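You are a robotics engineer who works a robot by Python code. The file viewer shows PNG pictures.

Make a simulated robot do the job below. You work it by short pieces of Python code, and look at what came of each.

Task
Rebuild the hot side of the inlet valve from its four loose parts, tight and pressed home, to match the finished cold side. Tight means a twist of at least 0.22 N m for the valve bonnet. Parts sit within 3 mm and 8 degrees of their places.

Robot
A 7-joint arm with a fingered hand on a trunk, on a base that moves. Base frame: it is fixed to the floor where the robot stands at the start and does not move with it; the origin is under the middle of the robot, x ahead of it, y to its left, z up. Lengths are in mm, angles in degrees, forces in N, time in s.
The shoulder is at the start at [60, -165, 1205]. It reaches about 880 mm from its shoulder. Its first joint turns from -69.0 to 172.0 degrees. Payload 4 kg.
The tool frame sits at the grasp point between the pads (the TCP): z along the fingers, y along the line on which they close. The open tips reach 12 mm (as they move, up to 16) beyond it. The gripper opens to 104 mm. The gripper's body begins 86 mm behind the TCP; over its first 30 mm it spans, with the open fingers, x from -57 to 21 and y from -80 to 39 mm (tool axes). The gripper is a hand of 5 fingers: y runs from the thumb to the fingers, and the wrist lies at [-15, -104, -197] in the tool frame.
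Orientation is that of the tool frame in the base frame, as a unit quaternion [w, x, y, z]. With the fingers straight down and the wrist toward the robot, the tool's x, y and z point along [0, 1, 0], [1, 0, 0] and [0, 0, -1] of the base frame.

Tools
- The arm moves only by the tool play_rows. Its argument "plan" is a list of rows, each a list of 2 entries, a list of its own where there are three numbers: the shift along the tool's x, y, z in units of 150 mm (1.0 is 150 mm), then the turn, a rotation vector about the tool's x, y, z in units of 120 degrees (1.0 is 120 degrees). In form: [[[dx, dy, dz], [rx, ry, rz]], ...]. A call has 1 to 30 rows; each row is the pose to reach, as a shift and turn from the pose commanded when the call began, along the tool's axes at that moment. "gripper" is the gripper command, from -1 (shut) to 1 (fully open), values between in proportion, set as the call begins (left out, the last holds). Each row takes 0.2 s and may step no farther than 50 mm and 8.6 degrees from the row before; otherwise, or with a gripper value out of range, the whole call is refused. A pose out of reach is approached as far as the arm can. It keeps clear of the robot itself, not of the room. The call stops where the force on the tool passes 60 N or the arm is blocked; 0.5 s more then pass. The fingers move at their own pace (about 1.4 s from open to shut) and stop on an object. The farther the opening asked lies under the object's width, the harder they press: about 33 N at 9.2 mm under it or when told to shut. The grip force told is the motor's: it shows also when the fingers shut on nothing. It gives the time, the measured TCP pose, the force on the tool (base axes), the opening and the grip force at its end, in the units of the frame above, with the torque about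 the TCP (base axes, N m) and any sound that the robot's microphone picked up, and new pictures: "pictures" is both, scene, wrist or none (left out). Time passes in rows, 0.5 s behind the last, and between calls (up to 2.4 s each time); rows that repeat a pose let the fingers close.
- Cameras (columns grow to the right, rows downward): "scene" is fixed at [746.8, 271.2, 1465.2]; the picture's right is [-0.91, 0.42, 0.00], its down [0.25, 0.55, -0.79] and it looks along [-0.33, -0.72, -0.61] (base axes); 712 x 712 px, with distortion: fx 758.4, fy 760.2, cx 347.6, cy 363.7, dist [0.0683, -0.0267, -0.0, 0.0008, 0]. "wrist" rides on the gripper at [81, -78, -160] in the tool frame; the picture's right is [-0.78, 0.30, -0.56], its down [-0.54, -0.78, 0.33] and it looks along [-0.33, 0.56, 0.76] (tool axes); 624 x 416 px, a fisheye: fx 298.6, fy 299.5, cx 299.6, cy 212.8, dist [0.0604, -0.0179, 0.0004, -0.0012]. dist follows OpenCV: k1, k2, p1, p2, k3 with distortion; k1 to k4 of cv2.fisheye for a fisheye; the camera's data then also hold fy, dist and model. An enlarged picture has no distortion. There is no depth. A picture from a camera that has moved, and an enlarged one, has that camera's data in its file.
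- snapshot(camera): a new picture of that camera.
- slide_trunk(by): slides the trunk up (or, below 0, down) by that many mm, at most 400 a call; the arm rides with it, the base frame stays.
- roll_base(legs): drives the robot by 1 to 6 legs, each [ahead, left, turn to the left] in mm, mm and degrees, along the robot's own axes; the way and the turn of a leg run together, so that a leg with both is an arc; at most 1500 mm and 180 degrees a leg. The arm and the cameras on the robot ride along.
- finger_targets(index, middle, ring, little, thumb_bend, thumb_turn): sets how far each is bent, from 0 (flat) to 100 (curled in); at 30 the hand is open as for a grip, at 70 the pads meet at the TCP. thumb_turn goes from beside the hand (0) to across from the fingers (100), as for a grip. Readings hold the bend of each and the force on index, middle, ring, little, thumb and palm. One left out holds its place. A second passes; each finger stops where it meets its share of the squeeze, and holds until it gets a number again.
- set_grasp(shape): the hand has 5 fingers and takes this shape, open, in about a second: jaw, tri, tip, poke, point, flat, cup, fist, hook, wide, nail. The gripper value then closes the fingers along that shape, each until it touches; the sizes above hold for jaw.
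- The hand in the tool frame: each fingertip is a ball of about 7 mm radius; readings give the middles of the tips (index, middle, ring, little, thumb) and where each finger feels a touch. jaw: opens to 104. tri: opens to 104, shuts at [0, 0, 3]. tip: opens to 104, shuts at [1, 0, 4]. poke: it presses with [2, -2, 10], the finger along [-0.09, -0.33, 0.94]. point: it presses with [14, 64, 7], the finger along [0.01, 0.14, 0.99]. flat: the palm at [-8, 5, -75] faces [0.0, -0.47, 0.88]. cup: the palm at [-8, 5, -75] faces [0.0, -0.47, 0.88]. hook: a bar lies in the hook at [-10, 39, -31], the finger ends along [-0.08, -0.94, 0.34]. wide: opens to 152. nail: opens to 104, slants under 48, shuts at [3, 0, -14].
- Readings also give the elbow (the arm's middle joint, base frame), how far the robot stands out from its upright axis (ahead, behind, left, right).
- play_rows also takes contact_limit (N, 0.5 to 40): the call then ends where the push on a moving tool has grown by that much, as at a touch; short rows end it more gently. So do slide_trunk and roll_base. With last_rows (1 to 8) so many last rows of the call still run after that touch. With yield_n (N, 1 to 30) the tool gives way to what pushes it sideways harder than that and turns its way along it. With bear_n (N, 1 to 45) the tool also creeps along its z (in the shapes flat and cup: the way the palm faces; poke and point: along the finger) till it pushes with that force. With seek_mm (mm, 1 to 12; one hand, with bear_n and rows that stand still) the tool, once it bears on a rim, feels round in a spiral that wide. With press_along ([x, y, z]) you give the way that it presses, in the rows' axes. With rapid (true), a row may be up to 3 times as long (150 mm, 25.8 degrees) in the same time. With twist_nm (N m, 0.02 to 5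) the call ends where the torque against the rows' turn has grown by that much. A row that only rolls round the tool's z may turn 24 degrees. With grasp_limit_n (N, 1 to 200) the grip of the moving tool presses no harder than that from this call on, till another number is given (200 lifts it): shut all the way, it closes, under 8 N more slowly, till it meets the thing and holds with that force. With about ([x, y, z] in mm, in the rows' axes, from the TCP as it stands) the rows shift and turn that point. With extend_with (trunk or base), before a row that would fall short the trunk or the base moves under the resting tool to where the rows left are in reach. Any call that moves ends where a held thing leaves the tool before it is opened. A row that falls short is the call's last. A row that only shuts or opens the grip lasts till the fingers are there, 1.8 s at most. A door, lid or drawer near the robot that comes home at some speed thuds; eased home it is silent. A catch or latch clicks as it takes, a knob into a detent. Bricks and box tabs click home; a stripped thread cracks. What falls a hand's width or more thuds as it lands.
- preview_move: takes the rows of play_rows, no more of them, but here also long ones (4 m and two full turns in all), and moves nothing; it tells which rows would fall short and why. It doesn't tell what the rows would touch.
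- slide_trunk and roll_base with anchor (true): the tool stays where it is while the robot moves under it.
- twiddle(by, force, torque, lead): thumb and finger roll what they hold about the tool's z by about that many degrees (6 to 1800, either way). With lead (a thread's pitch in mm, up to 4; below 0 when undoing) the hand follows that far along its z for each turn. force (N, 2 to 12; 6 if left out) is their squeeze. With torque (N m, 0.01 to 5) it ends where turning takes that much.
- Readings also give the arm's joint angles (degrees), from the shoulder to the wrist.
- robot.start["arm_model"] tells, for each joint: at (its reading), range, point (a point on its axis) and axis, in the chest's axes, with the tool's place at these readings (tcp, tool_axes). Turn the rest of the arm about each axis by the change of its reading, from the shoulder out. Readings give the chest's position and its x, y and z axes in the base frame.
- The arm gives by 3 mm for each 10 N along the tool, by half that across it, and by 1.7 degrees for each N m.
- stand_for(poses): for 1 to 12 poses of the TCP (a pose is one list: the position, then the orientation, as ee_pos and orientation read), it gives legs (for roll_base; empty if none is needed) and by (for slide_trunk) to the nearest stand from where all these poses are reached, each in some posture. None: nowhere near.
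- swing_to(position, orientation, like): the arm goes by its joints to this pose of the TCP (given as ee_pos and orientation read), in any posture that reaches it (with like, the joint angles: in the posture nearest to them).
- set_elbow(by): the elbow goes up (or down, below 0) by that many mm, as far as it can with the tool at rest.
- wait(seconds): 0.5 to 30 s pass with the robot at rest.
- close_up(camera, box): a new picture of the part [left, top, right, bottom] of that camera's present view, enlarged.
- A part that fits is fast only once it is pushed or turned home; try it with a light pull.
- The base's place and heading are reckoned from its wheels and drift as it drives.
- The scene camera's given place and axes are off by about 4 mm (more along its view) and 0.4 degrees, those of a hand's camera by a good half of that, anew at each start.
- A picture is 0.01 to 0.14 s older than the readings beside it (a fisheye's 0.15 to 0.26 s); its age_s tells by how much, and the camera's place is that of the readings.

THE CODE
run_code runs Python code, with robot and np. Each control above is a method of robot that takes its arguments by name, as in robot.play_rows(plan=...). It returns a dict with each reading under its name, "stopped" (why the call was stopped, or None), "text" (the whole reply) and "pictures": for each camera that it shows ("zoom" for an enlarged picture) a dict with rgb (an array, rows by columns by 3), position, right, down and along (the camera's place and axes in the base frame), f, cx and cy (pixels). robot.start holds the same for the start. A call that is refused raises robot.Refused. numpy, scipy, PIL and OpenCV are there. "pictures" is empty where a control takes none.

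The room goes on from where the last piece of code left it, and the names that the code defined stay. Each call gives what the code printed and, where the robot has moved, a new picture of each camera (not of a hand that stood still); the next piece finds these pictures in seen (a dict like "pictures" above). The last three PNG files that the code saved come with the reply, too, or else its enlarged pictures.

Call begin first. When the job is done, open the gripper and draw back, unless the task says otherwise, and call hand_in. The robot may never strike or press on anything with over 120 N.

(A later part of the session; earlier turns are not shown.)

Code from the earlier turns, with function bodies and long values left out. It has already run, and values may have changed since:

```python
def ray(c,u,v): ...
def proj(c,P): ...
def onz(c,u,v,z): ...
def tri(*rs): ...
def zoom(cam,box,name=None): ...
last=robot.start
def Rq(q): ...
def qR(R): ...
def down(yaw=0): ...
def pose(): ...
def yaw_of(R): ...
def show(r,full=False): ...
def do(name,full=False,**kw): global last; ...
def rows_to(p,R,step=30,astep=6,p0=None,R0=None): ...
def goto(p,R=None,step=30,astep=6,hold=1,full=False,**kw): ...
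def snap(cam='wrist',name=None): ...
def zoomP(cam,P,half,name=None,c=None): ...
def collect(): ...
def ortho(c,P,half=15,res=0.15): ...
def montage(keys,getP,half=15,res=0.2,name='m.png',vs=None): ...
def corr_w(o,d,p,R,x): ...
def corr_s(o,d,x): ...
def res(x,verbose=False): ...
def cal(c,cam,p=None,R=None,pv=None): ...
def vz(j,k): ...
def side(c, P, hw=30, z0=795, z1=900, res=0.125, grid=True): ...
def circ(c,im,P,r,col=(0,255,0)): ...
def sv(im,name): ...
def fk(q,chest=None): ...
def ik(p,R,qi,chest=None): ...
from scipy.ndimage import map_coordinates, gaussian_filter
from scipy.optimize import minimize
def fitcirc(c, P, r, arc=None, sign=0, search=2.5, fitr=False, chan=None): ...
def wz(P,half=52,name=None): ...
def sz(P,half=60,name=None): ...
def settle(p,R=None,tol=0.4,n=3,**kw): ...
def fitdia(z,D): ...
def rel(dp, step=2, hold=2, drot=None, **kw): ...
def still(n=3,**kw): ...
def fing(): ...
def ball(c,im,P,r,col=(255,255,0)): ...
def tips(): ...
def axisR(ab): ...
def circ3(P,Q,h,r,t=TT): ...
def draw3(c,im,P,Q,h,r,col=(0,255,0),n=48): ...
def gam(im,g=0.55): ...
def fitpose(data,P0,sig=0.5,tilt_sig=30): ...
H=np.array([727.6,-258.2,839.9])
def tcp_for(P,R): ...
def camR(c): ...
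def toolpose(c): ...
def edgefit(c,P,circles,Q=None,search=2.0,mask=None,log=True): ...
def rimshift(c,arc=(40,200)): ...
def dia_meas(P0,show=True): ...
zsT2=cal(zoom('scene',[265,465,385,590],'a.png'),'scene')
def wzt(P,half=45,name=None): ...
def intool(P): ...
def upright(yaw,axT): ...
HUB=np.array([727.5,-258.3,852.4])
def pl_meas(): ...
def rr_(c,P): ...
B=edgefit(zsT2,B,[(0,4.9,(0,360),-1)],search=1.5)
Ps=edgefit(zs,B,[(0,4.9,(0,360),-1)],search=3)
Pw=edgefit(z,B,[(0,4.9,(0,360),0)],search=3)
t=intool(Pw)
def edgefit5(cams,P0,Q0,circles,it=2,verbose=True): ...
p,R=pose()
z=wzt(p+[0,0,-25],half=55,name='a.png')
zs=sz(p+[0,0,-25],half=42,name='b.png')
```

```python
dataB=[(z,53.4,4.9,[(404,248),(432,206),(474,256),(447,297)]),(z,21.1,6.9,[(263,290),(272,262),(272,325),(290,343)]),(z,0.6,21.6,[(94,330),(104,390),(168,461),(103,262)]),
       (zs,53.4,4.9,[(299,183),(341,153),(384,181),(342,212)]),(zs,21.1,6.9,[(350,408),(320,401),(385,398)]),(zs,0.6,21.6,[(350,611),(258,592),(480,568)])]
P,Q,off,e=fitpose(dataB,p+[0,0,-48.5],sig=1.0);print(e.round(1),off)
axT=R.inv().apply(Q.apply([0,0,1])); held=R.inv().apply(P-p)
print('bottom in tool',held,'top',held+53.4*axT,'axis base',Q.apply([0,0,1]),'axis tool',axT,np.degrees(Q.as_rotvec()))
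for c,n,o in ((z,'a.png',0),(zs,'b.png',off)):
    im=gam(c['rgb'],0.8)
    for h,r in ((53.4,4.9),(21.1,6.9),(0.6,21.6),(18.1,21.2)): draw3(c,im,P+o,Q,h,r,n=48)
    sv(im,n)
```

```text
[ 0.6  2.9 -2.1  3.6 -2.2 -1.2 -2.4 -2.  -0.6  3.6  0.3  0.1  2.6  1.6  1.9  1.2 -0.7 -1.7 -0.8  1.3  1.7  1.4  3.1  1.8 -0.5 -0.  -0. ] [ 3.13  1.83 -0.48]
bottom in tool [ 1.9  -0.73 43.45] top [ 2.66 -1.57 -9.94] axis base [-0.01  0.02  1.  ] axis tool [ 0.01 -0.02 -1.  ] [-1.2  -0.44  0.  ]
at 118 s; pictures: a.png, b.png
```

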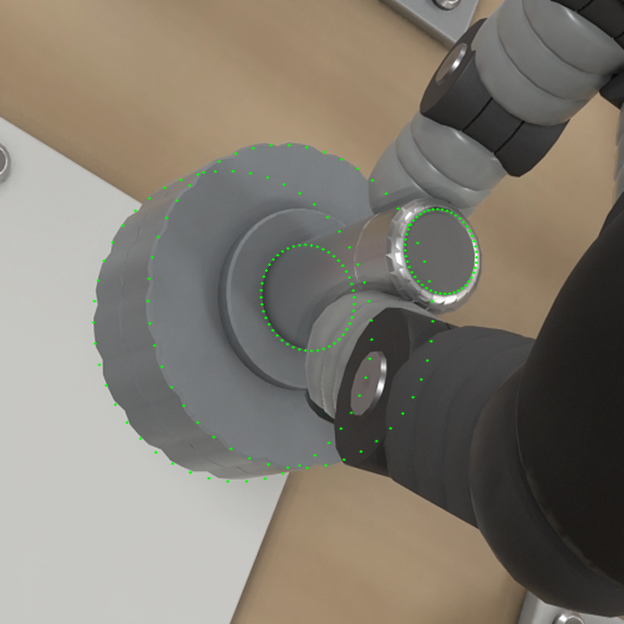

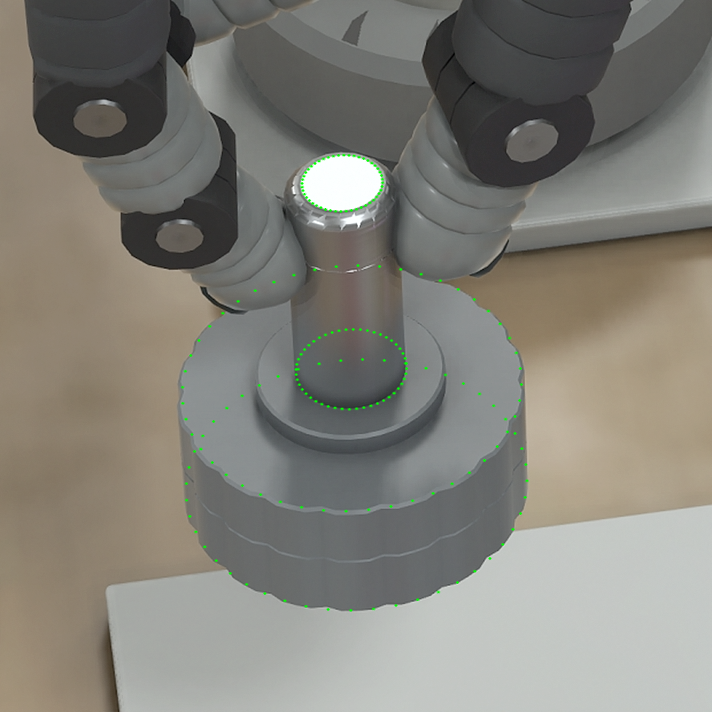

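```python
held=np.array([0.3,1.0,48.3]); axT=np.array([0.005,0.0,-1.0])
RB=down(-12)
goto([p[0],p[1],955],step=12)
goto(tcp_for([HUB[0],HUB[1],905],RB),RB,step=18,hold=2); fing()
goto(tcp_for([HUB[0],HUB[1],881],RB),RB,step=4,hold=3,contact_limit=2); fing()
def bon_meas(P0=None,show=True):
    p,R=pose()
    if P0 is None: P0=p+R.apply(held)
    mid=(P0+[0,0,25]+np.array([H[0],H[1],835]))/2
    z=wzt(mid,half=62); zs=sz(mid,half=50)
    C=edgefit(z,[H[0],H[1],0],[(832.6,16.6,(80,190),1),(804.2,19,(80,190),0)],search=2.5); sh=np.array([H[0]-C[0],H[1]-C[1],0])
    Tw=edgefit(z,P0,[(53.4,4.9,(0,360),0)],search=2.5); Bw=edgefit(z,P0,[(21.1,11.6,(60,190),0),(18.1,11.7,(70,180),1),(21.1,6.9,(70,180),1)],search=2.5)
    print('in tool: top',intool(Tw+[0,0,53.4]),'collar',intool(Bw+[0,0,21.1]))
    z['position']=z['position']+sh; Tw=Tw+sh; Bw=Bw+sh
    Ts=edgefit(zs,P0,[(53.4,4.9,(0,360),0)],search=3.5); Bs=edgefit(zs,P0,[(21.1,11.6,(20,160),0),(18.1,11.7,(20,160),1),(21.1,6.9,(20,160),1)],search=3.5)
    T,e=tri(rr_(z,Tw+[0,0,53.4]),rr_(zs,Ts+[0,0,53.4])); Bc,e2=tri(rr_(z,Bw+[0,0,21.1]),rr_(zs,Bs+[0,0,21.1]))
    ref=np.array([H[0],H[1],0])
    print('shift',sh,'top',T-ref,round(e[0],2),'collar',Bc-ref,round(e2[0],2),'bottom z',T[2]-53.4,Bc[2]-21.1)
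    for c,n,A,B_ in ((z,'b.png',Tw,Bw),(zs,'c.png',Ts,Bs)):
        im=gam(c['rgb'],0.8)
        circ(c,im,A+[0,0,53.4],4.9)
        for h,r in ((21.1,6.9),(18.1,11.7),(0.6,21.6)): circ(c,im,B_+[0,0,h],r)
        for h,r in ((804.2,19),(832.6,16.6)): circ(c,im,[H[0],H[1],h],r,(255,0,0))
        sv(im,n)
    return T,Bc
T,Bc=bon_meas()
```

```text
t 119.4 pos [566.4, -290.8, 955.2] yaw -12.0 z [-0.005, -0.004, -1.0] F [-0.7, 0.5, -0.6] M [0.01, 0.03, -0.01] w 10.1 g 8.9 stop None
t 121.9 pos [727.9, -258.8, 954.2] yaw -12.0 z [0.003, 0.003, -1.0] F [0.1, 0.4, -0.5] M [0.0, 0.0, 0.02] w 10.1 g 9.4 stop None
tips [0.6, 12.1, 4.5] [-0.2, -11.9, 2.7] ff [8.2, 0.0, 0.0, 0.1, 8.1, 0.0] touch [[0.2, 8.2, 3.0], None, None, None, [0.4, -6.3, 3.3]] meanF [0.61, 0.16, -0.49] None
t 124.1 pos [726.4, -256.9, 928.5] yaw -11.9 z [0.001, -0.004, -1.0] F [0.1, 0.7, 0.3] M [0.04, 0.03, 0.03] w 10.1 g 8.7 stop None
tips [0.6, 12.1, 4.5] [-0.2, -11.9, 2.7] ff [8.1, 0.0, 0.1, 0.0, 8.2, 0.1] touch [[-0.4, 8.0, 3.6], None, None, None, [0.0, -6.7, 2.7]] meanF [0.06, -0.39, -0.38] None
in tool: top [ 0.22  0.39 -5.1 ] collar [ 0.57  0.8  27.2 ]
shift [-0.44 -0.11  0.  ] top [ -0.99   1.   933.15] 0.06 collar [ -0.69   1.49 901.58] 0.14 bottom z 879.7475499028653 880.4753518858802
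at 124 s; pictures: scene, wrist, b.png, c.png
```

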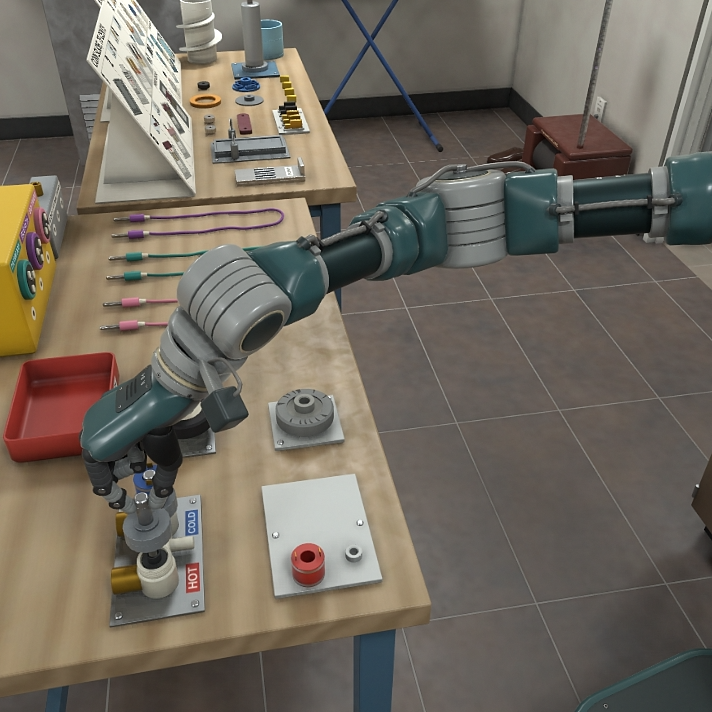

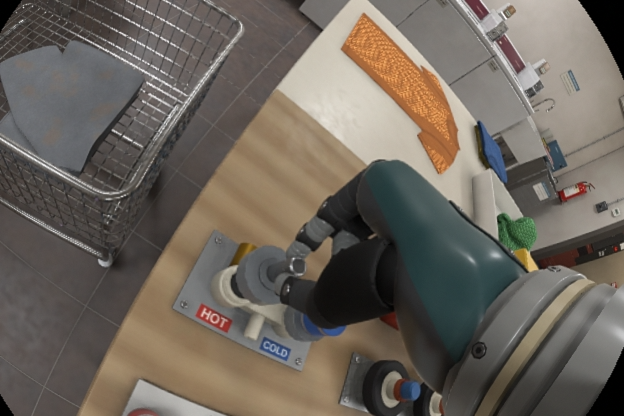

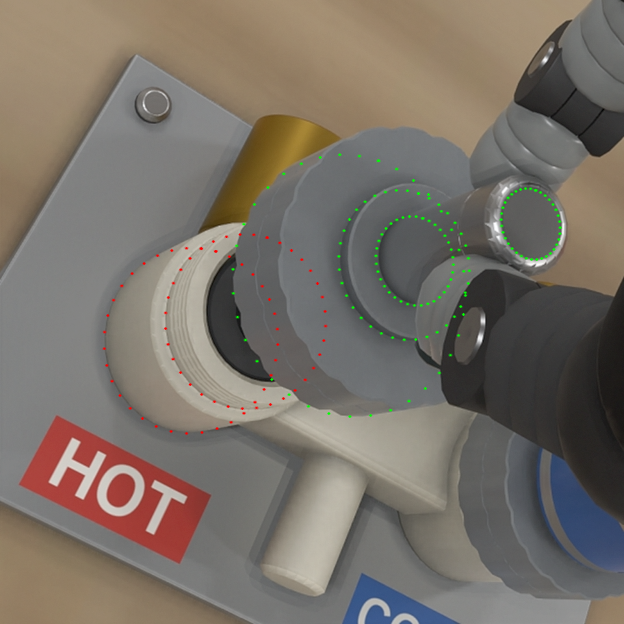

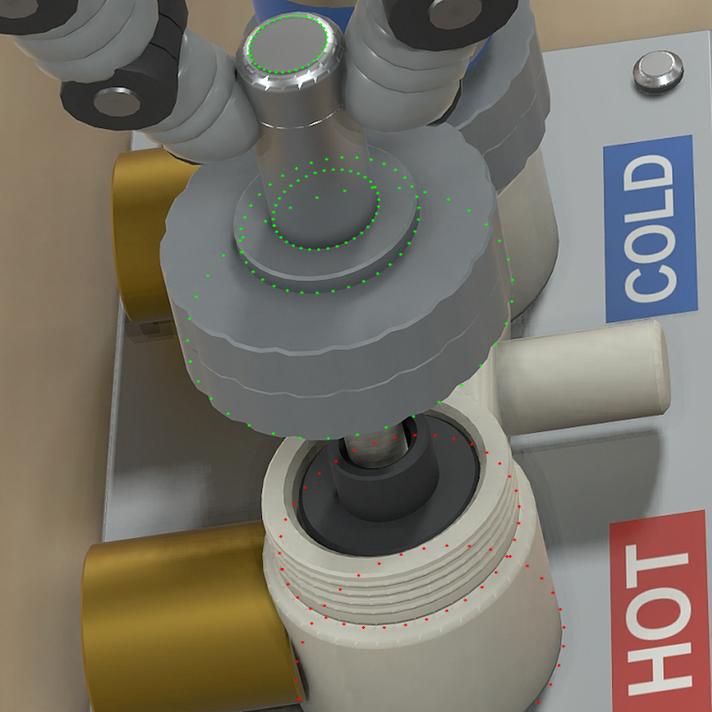

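```python
rel([1.0,-1.3,-12],step=2,hold=3,drot=[-0.5,0.3,0],contact_limit=2); fing()
T,Bc=bon_meas()
```

```text
t 126.3 pos [727.4, -259.0, 915.6] yaw -11.9 z [-0.007, -0.013, -1.0] F [-0.7, 0.0, -0.3] M [-0.01, 0.01, -0.04] w 10.1 g 9.4 stop None
tips [0.6, 12.1, 4.5] [-0.2, -11.9, 2.7] ff [8.1, 0.0, 0.0, 0.0, 8.0, 0.0] touch [[-0.2, 8.4, 2.7], None, None, None, [-0.1, -5.9, 3.9]] meanF [0.05, 0.42, 0.02] None
in tool: top [ 0.31  0.51 -5.1 ] collar [ 0.69  0.81 27.19]
shift [0.19 0.32 0.  ] top [ -0.09   0.98 922.99] 0.26 collar [  0.08   0.88 891.14] 0.26 bottom z 869.59066252045 870.0395475524125
at 126 s; pictures: scene, wrist, b.png, c.png
```

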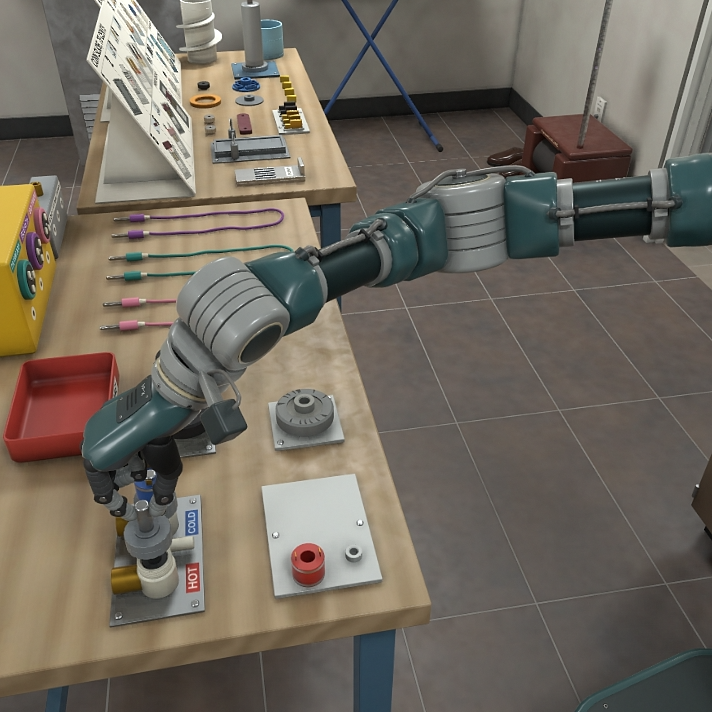

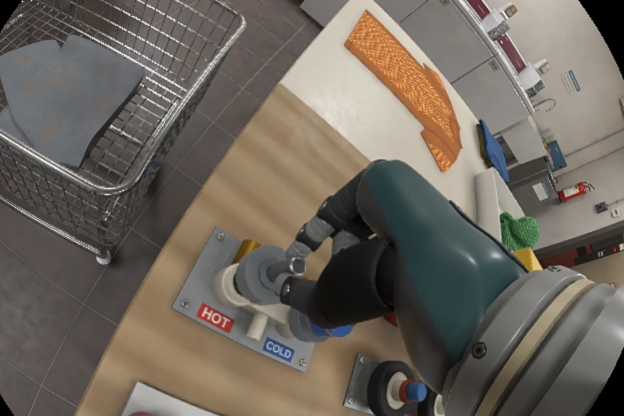

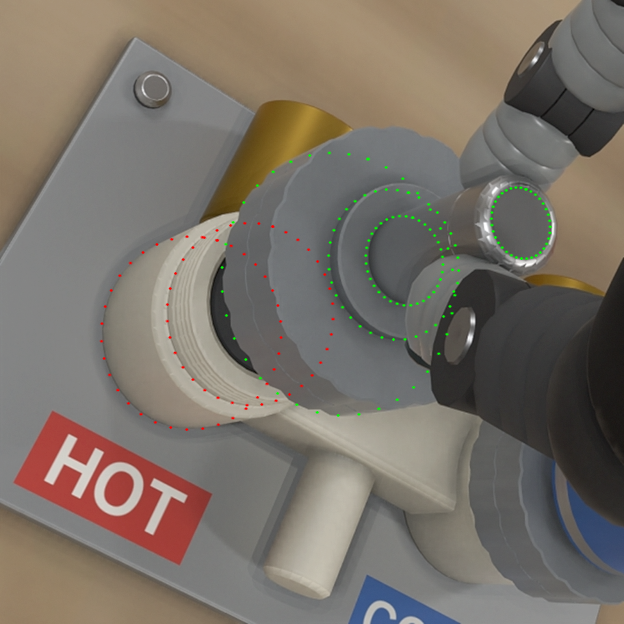

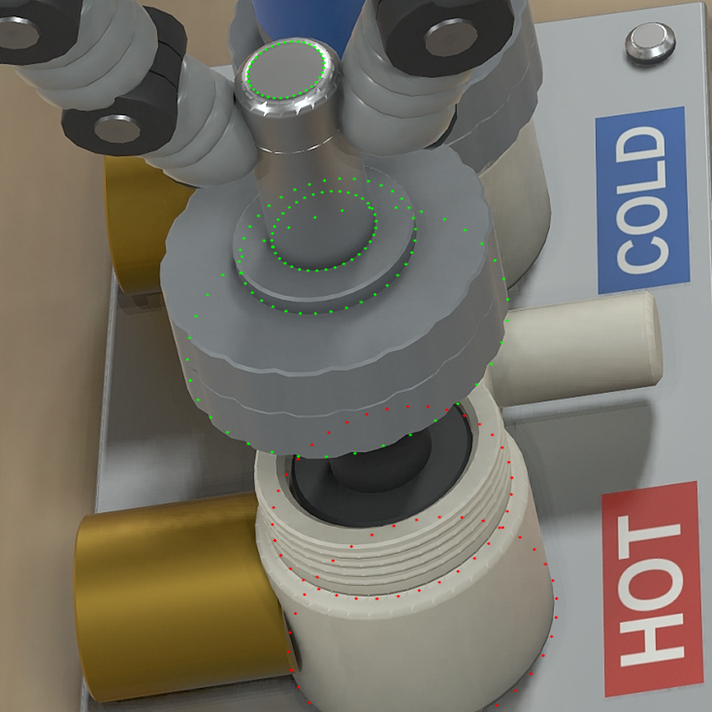

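```python
rel([0.1,-1.0,-3],step=1.5,hold=1,contact_limit=2)
rel([0,0,-18],step=1.0,hold=3,contact_limit=1.8); fing()
T,Bc=bon_meas()
```

```text
t 127.3 pos [726.7, -259.0, 912.9] yaw -11.9 z [-0.007, -0.013, -1.0] F [0.5, 0.3, 0.4] M [-0.02, 0.01, 0.0] w 10.1 g 9.8 stop None
t 131.9 pos [726.5, -259.8, 896.2] yaw -11.9 z [-0.007, -0.013, -1.0] F [-0.5, -0.7, -1.0] M [-0.04, 0.01, 0.0] w 10.5 g 8.8 stop None
tips [0.6, 12.1, 4.5] [1.4, -11.3, 3.0] ff [8.2, 0.0, 0.0, 0.0, 8.1, 0.0] touch [[0.8, 7.9, 3.1], None, None, None, [0.8, -6.7, 2.7]] meanF [0.19, 0.09, -0.23] None
in tool: top [ 0.73  0.59 -5.11] collar [ 1.31  1.22 27.18]
shift [0.55 0.75 0.  ] top [  0.14  -0.05 901.67] 0.1 collar [  0.57   0.14 869.91] 0.17 bottom z 848.271434517072 848.810171389758
at 132 s; pictures: scene, wrist, b.png, c.png
```

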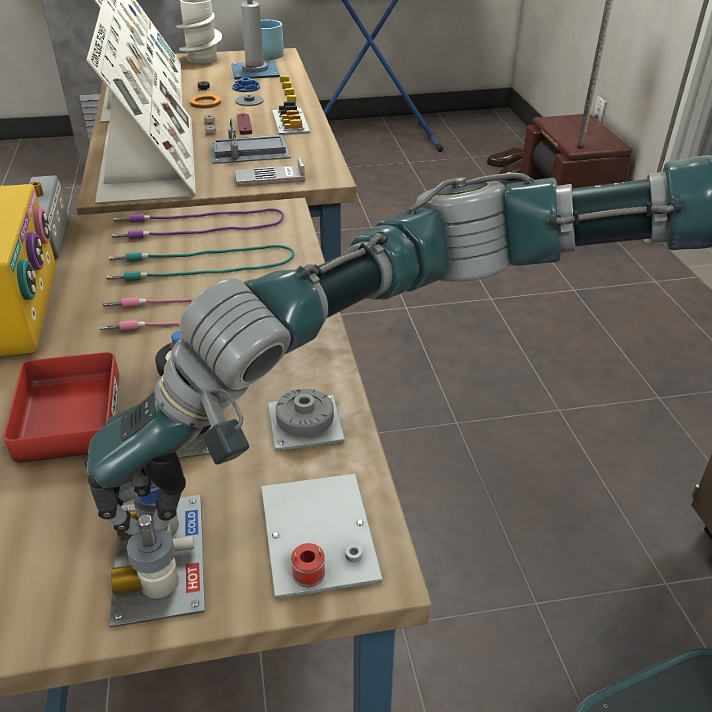

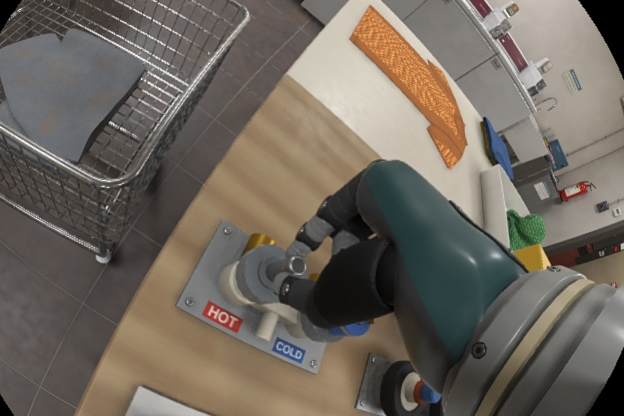

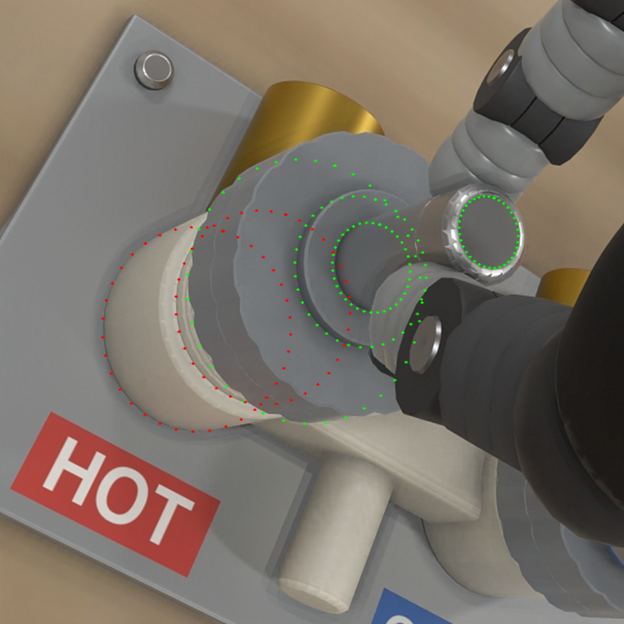

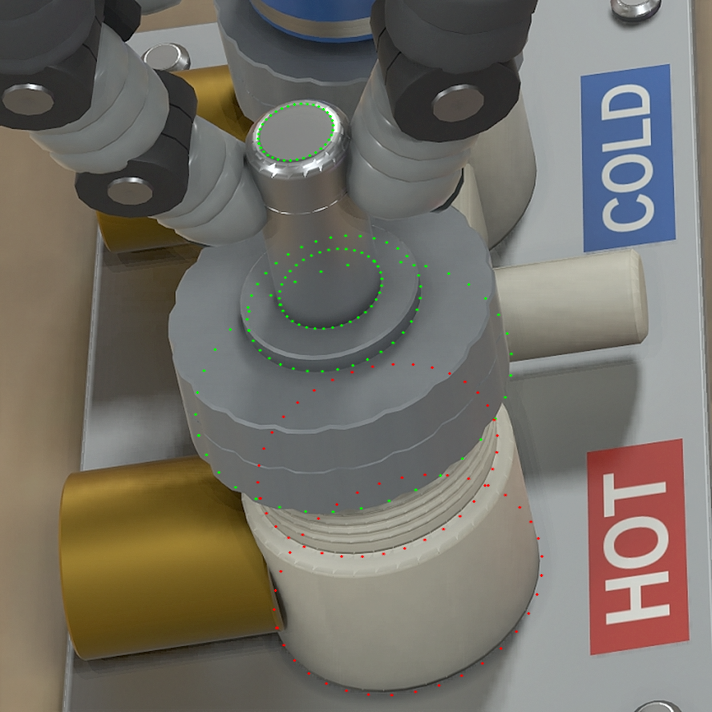

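```python
rel([-0.6,-0.1,-1.5],step=1.0,hold=1,contact_limit=2)
rel([0,0,-13],step=0.7,hold=3,contact_limit=2.5); fing()
T,Bc=bon_meas()
```

```text
t 132.8 pos [725.4, -259.6, 894.7] yaw -11.9 z [-0.007, -0.013, -1.0] F [0.3, -0.2, -0.3] M [0.04, 0.03, -0.02] w 10.4 g 8.6 stop None
t 136.0 pos [726.8, -258.3, 886.5] yaw -11.9 z [-0.006, -0.012, -1.0] F [2.5, 0.6, 0.5] M [-0.02, -0.02, 0.0] w 10.4 g 9.0 stop stopped in row 14: the force on the tool changed by as much as was asked; the commanded pose now lies on the row's line, as far along as the tool got
tips [0.6, 12.1, 4.5] [-0.8, -10.7, 3.1] ff [9.0, 0.1, 0.0, 0.0, 6.9, 0.1] touch [[0.4, 7.6, 2.6], None, None, None, [0.6, -6.1, 2.3]] meanF None None
in tool: top [ 0.2   1.37 -5.1 ] collar [ 0.67  1.07 27.19]
shift [ 0.6  -2.39  0.  ] top [  0.4   -1.24 892.82] 0.49 collar [  0.32  -1.72 859.9 ] 0.41 bottom z 839.4178835826915 838.80156072944
at 136 s; pictures: scene, wrist, b.png, c.png
```

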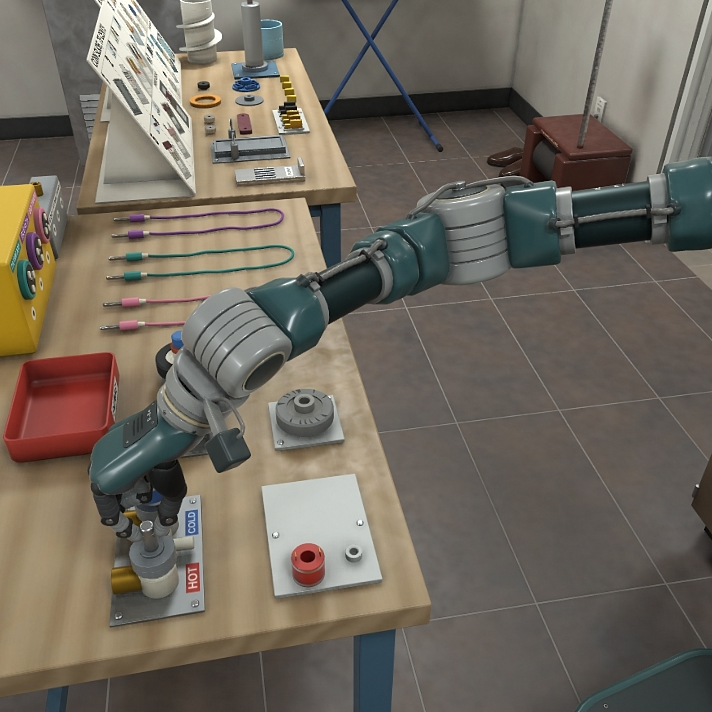

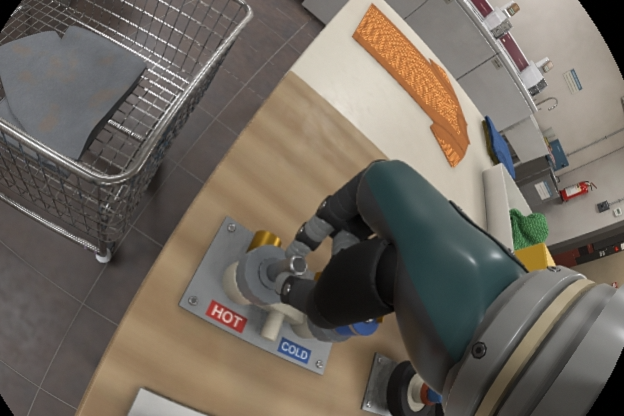

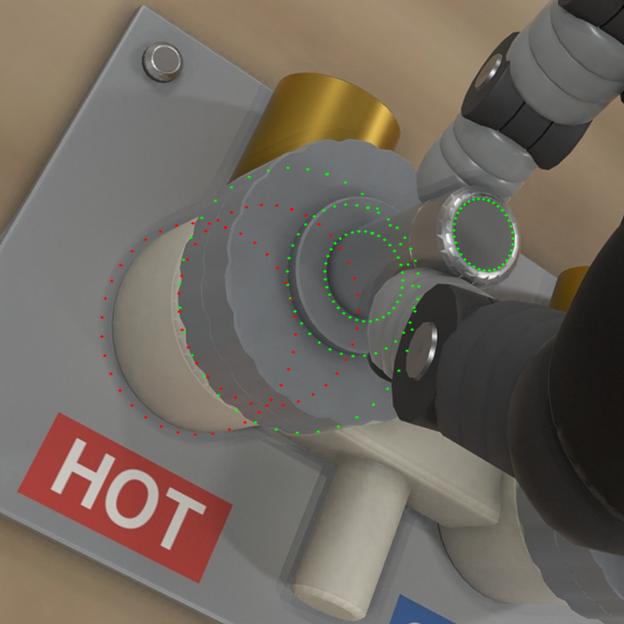

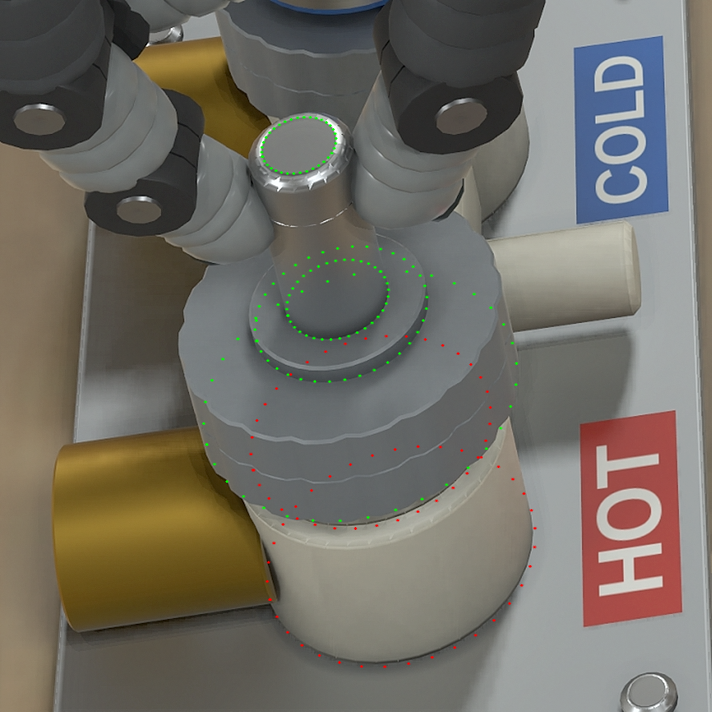

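```python
AX=np.array([727.6,-258.2,0])
def on_axis(c,P,ax=AX):
    o,d=rr_(c,P); t=((ax-o)[:2]@d[:2])/(d[:2]@d[:2]); Q=o+t*d
    h=d[:2]/np.linalg.norm(d[:2]); return Q[2],float((Q-ax)[:2]@[h[1],-h[0]])
def bon_z(z0,name='c.png',ax=AX):
    zs=sz([ax[0],ax[1],860],half=45); P0=np.array([ax[0],ax[1],z0])
    Ts=edgefit(zs,P0,[(53.4,4.9,(0,360),0)],search=3.0); Bs=edgefit(zs,P0,[(21.1,11.6,(20,160),0),(18.1,11.7,(20,160),1),(21.1,6.9,(20,160),1)],search=3.0)
    a=on_axis(zs,Ts+[0,0,53.4],ax); b=on_axis(zs,Bs+[0,0,21.1],ax)
    print('bottom z by top %.2f (side %.2f), by collar %.2f (side %.2f)'%(a[0]-53.4,a[1],b[0]-21.1,b[1]))
    im=gam(zs['rgb'],0.8); circ(zs,im,Ts+[0,0,53.4],4.9)
    for h,r in ((21.1,6.9),(18.1,11.7)): circ(zs,im,Bs+[0,0,h],r)
    sv(im,name); return (a[0]-53.4+b[0]-21.1)/2
rel([0.9,0.1,0],step=1,hold=4); fing()
bz=bon_z(840.3)
rel([0,0,-3],step=0.5,hold=3,contact_limit=3); fing()
do('wait',seconds=0.6); fing()
bz=bon_z(840.3)
```

```text
t 137.2 pos [727.1, -258.7, 886.6] yaw -11.9 z [-0.007, -0.013, -1.0] F [0.1, 1.0, -0.2] M [-0.01, -0.04, -0.02] w 10.5 g 9.5 stop None
tips [0.6, 12.1, 4.5] [-0.8, -10.7, 3.1] ff [8.0, 0.1, 0.1, 0.1, 7.7, 0.0] touch [[0.6, 7.2, 3.1], None, None, None, [1.6, -6.1, 2.9]] meanF [0.61, 1.4, 0.13] None
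bottom z by top 840.14 (side -0.26), by collar 840.38 (side -0.16)
t 139.0 pos [727.9, -260.5, 886.2] yaw -11.9 z [-0.007, -0.013, -1.0] F [-0.5, 0.7, 1.2] M [0.02, -0.02, 0.01] w 11.3 g 9.1 stop stopped in row 7: the force on the tool changed by as much as was asked; the commanded pose now lies on the row's line, as far along as the tool got
tips [0.8, 11.4, 2.5] [0.6, -11.8, 2.0] ff [7.9, 0.0, 0.1, 0.1, 8.2, 0.1] touch [[0.2, 7.3, 2.5], None, None, None, [0.8, -7.4, 2.1]] meanF None None
t 139.6 pos [727.8, -260.6, 886.2] yaw -11.9 z [-0.007, -0.013, -1.0] F [-1.5, 1.0, 0.9] M [-0.02, -0.01, 0.02] w 11.1 g 8.8 stop None
tips [1.1, 11.6, 5.0] [1.2, -11.9, 3.0] ff [7.5, 0.0, 0.0, 0.0, 8.3, 0.1] touch [[1.7, 7.2, 2.8], None, None, None, [0.8, -7.4, 2.1]] meanF [-0.26, 1.03, 0.76] None
bottom z by top 840.13 (side -0.27), by collar 840.37 (side -0.16)
at 140 s; pictures: scene, wrist, c.png
```

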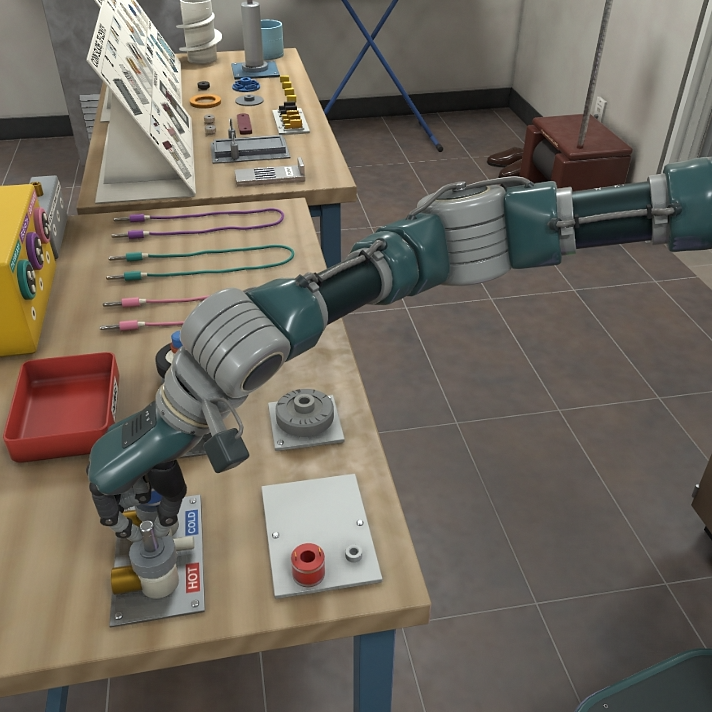

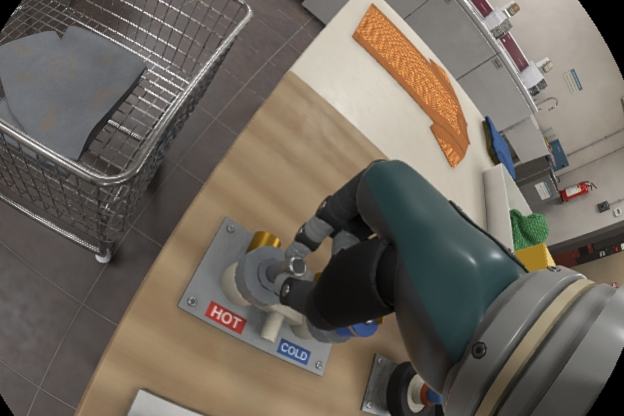

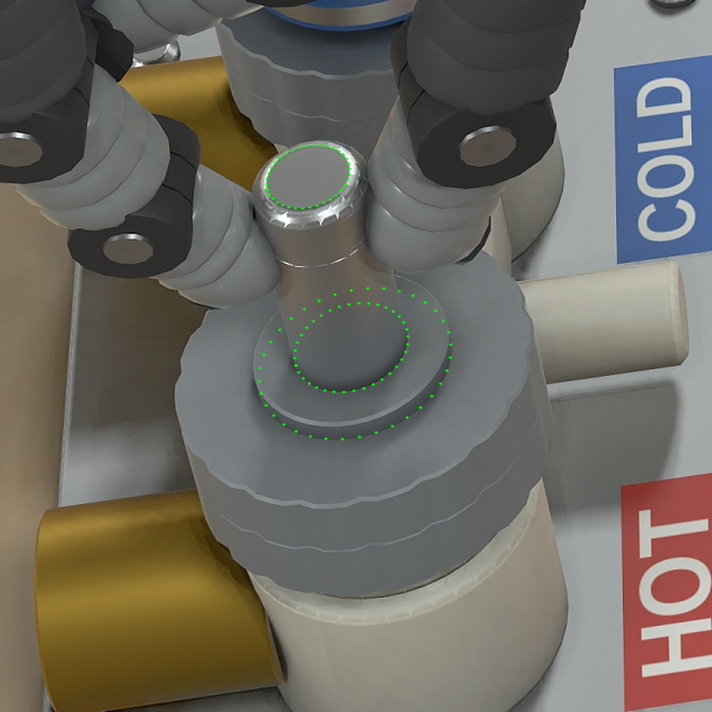

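```python
rel([0,0.6,0.3],step=1,hold=3,drot=[0.6,-0.3,0]); fing()
do('twiddle',by=180,force=8,torque=0.1,lead=2,full=True)
bz=bon_z(839.5)
```

```text
t 140.5 pos [727.4, -260.1, 886.5] yaw -11.9 z [-0.002, -0.004, -1.0] F [-0.5, -0.4, -0.1] M [0.02, -0.01, 0.05] w 9.9 g 8.4 stop None
tips [1.1, 11.6, 5.0] [1.0, -11.2, 2.9] ff [7.8, 0.0, 0.0, 0.0, 8.0, 0.0] touch [[-0.2, 6.9, 2.6], None, None, None, [0.7, -5.8, 1.4]] meanF [-0.81, 0.3, 0.25] None
t 153.2 pos [728.5, -259.0, 885.1] yaw -11.9 z [-0.002, -0.004, -1.0] F [0.3, -0.5, -0.1] M [0.01, 0.0, 0.01] w 17.1 g 0.1 stop None
t: 153.2
ee_pos: [728.5, -259.0, 885.1]
orientation: [0.001, 0.777, 0.63, -0.002]
wrist_force: [0.3, -0.5, -0.1]
moment: [0.01, 0.0, 0.01]
width: 17.1
grasp_force: 0.1
shape: tip
bend: [65.0, 96.0, 98.0, 99.0, 65.0, 100.0]
finger forces: [0.0, 0.0, 0.1, 0.1, 0.1, 0.0]
fingertips: [[6.1, 14.2, 3.5], [-8.4, -3.3, -51.7], [-25.4, -4.7, -58.8], [-35.1, -6.4, -65.6], [-4.8, -14.1, 2.9]]
joint angles: [70.6, 39.2, -65.8, 68.1, 48.2, -65.8, 40.8]
elbow: [322.8, -366.4, 1065.9]
trunk travel left (down, up): [-643.0, 267.0]
robot x, y, heading: [-1.9, 0.6, 0.2]
stands out: [772.0, 240.0, 240.0, 444.0]
chest position: [3.1, -2.9, 1148.1]
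chest axes: [[1.0, 0.0002, -0.0032], [-0.0002, 1.0, 0.0029], [0.0033, -0.0029, 1.0]]
fingers rolled: 185.0
strokes: 6
bottom z by top 838.99 (side -0.26), by collar 839.25 (side -0.17)
at 153 s; pictures: scene, wrist, c.png
```

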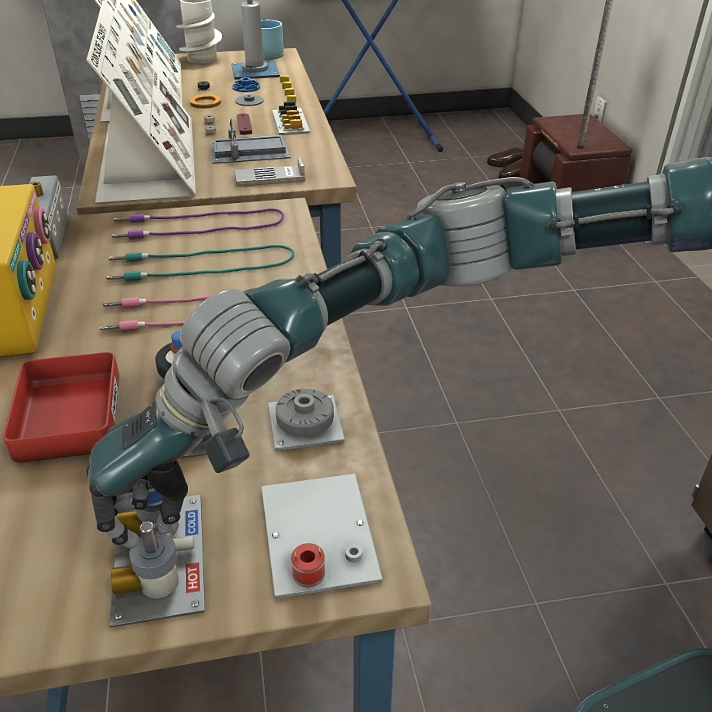

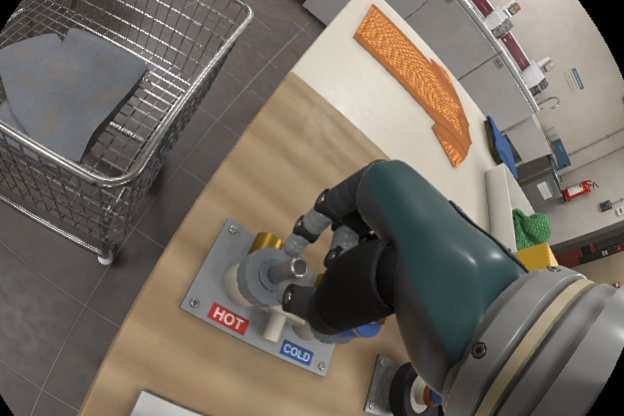

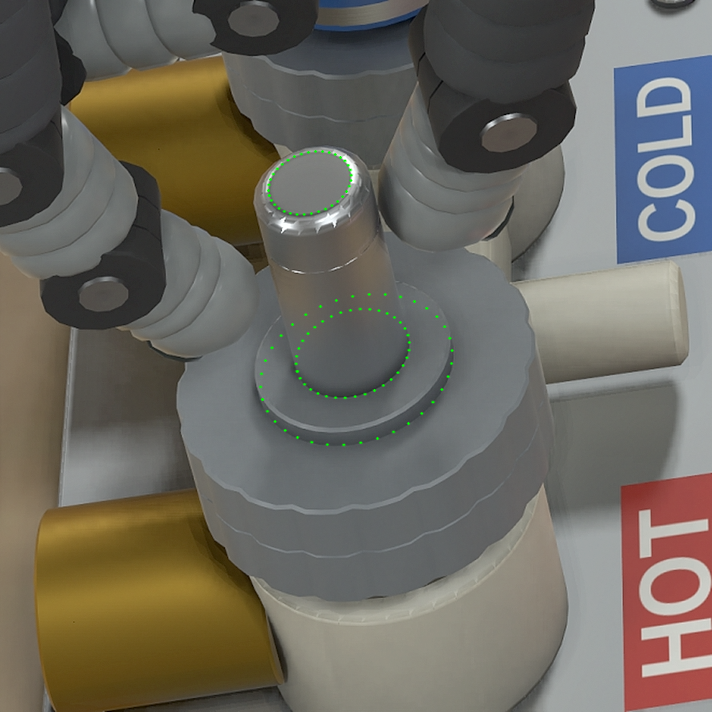

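```python
r=do('twiddle',by=480,force=8,torque=0.1,lead=2.2); print(r['text'].split('chest axes')[1].split('\n',1)[1])
bz=bon_z(836.5)
```

```text
t 218.4 pos [727.3, -259.9, 882.1] yaw -73.0 z [-0.001, 0.022, -1.0] F [0.2, -0.1, -0.3] M [-0.03, -0.03, -0.04] w 19.0 g 0.0 stop None
fingers rolled: 435.0
strokes: 9
bottom z by top 836.88 (side -0.86), by collar 836.92 (side -0.30)
at 218 s; pictures: scene, wrist, c.png
```

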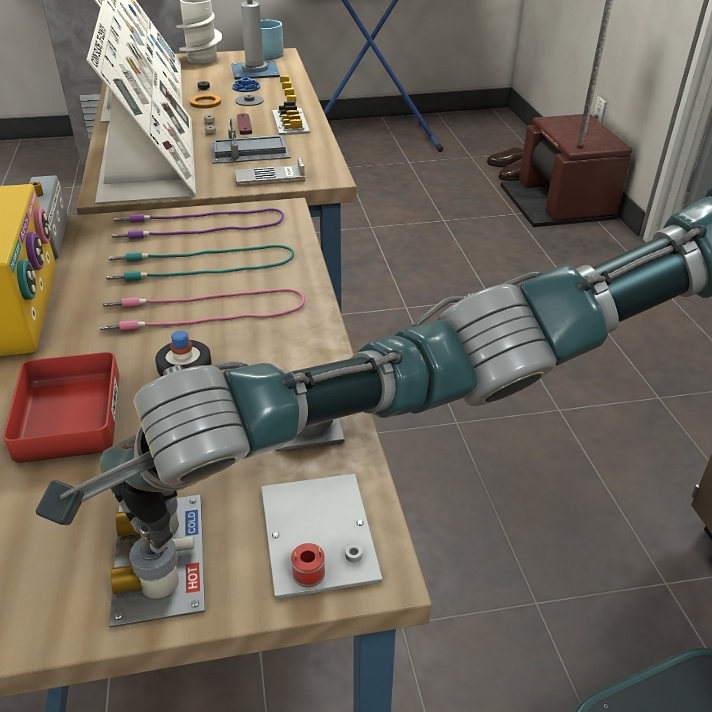

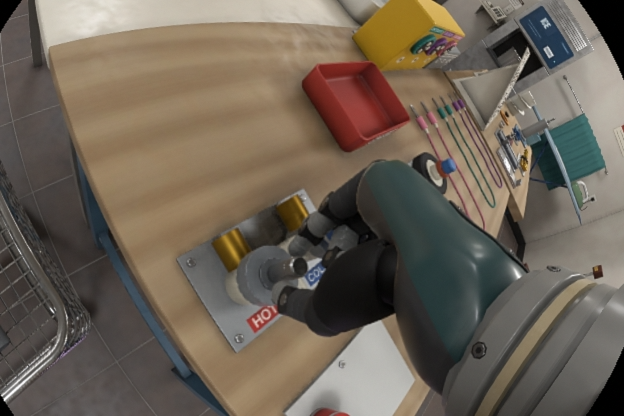

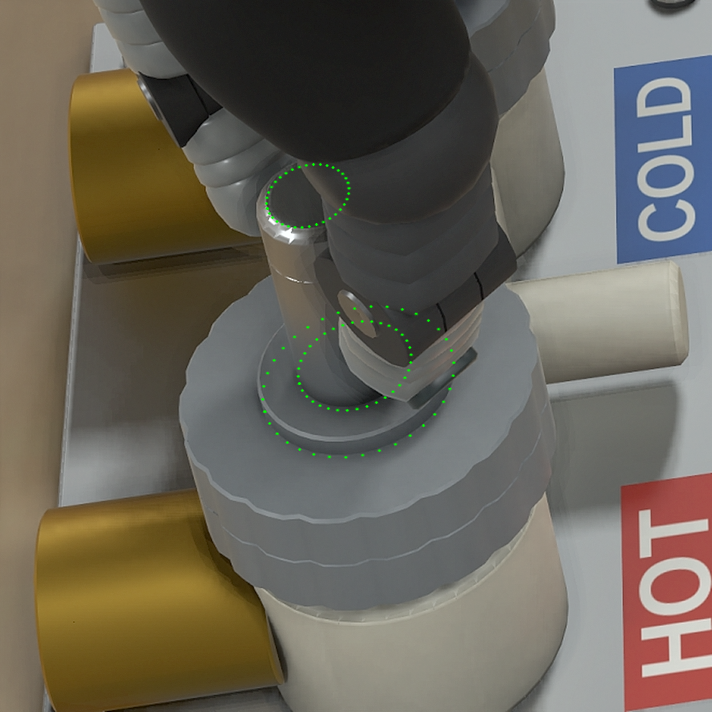

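```python
print(last['text'])
still(4,gripper=-0.5)
rel([0,0,50],step=8); fing()
p,R=pose()
goto([727.6,-258.2,940],down(-12),step=10,hold=2)
do('set_grasp',shape='tri'); print(last['fingertips'])
still(8,gripper=-0.15); print(last['fingertips'],last['bend'])
p,R=pose()
zs=sz(p+[0,0,20],half=75,name='a.png')
bz=bon_z(836.9)
```

```text
t: 218.4
ee_pos: [727.3, -259.9, 882.1]
orientation: [-0.011, 0.989, 0.148, 0.001]
wrist_force: [0.2, -0.1, -0.3]
mean force: [-0.23, -0.24, 0.08]
moment: [-0.03, -0.03, -0.04]
width: 19.0
grasp_force: 0.0
shape: tip
bend: [62.0, 93.0, 95.0, 96.0, 63.0, 100.0]
finger forces: [0.0, 0.0, 0.1, 0.0, 0.0, 0.1]
fingertips: [[0.8, 16.1, 3.5], [-8.3, -3.7, -47.8], [-24.5, -7.2, -55.1], [-36.4, -7.3, -62.0], [-0.1, -17.5, 3.4]]
joint angles: [65.0, 12.2, -31.1, 46.4, -2.2, -98.8, 78.6]
elbow: [367.2, -228.6, 1020.5]
trunk travel left (down, up): [-643.0, 267.0]
robot x, y, heading: [-1.9, 0.6, 0.2]
stands out: [762.0, 240.0, 240.0, 308.0]
chest position: [4.3, -1.7, 1147.6]
chest axes: [[1.0, 0.0, -0.0036], [0.0, 1.0, 0.0021], [0.0036, -0.0021, 1.0]]
fingers rolled: 435.0
strokes: 9
t 219.6 pos [727.3, -259.9, 882.1] yaw -73.0 z [-0.001, 0.022, -1.0] F [0.1, -0.1, 0.2] M [-0.01, 0.0, -0.04] w 25.5 g 0.0 stop None
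t 221.8 pos [727.3, -261.2, 931.2] yaw -73.0 z [-0.001, 0.022, -1.0] F [-0.3, -0.6, 0.2] M [0.02, -0.03, 0.0] w 25.5 g 0.0 stop None
tips [0.7, 20.2, 4.2] [-0.2, -20.7, 2.8] ff [0.0, 0.0, 0.1, 0.0, 0.0, 0.1] touch None meanF [-0.01, -0.06, -0.18] None
t 224.5 pos [727.7, -255.9, 939.2] yaw -11.6 z [0.001, -0.007, -1.0] F [0.0, -0.4, 0.1] M [0.01, 0.03, -0.01] w 25.5 g 0.0 stop None
t 225.4 pos [727.7, -255.8, 938.9] yaw -11.6 z [-0.001, -0.006, -1.0] F [0.8, 0.2, 0.0] M [0.04, 0.02, -0.02] w 96.4 g 0.0 stop None
[[8.4, 57.2, 2.7], [-9.5, 56.1, 4.1], [-24.5, -7.2, -55.1], [-36.4, -7.3, -62.0], [0.0, -59.4, 2.9]]
t 228.2 pos [727.7, -255.8, 939.0] yaw -11.6 z [-0.001, -0.006, -1.0] F [0.5, 1.3, -0.7] M [-0.01, 0.0, 0.0] w 43.8 g 0.0 stop None
[[8.6, 30.7, 3.5], [-9.3, 29.4, 4.3], [-24.5, -7.2, -55.1], [-35.7, -8.7, -61.6], [0.0, -29.6, 2.3]] [52.0, 53.0, 95.0, 96.0, 53.0, 100.0]
bottom z by top 837.24 (side -0.25), by collar 837.46 (side -0.15)
at 228 s; pictures: scene, wrist, a.png, c.png
```

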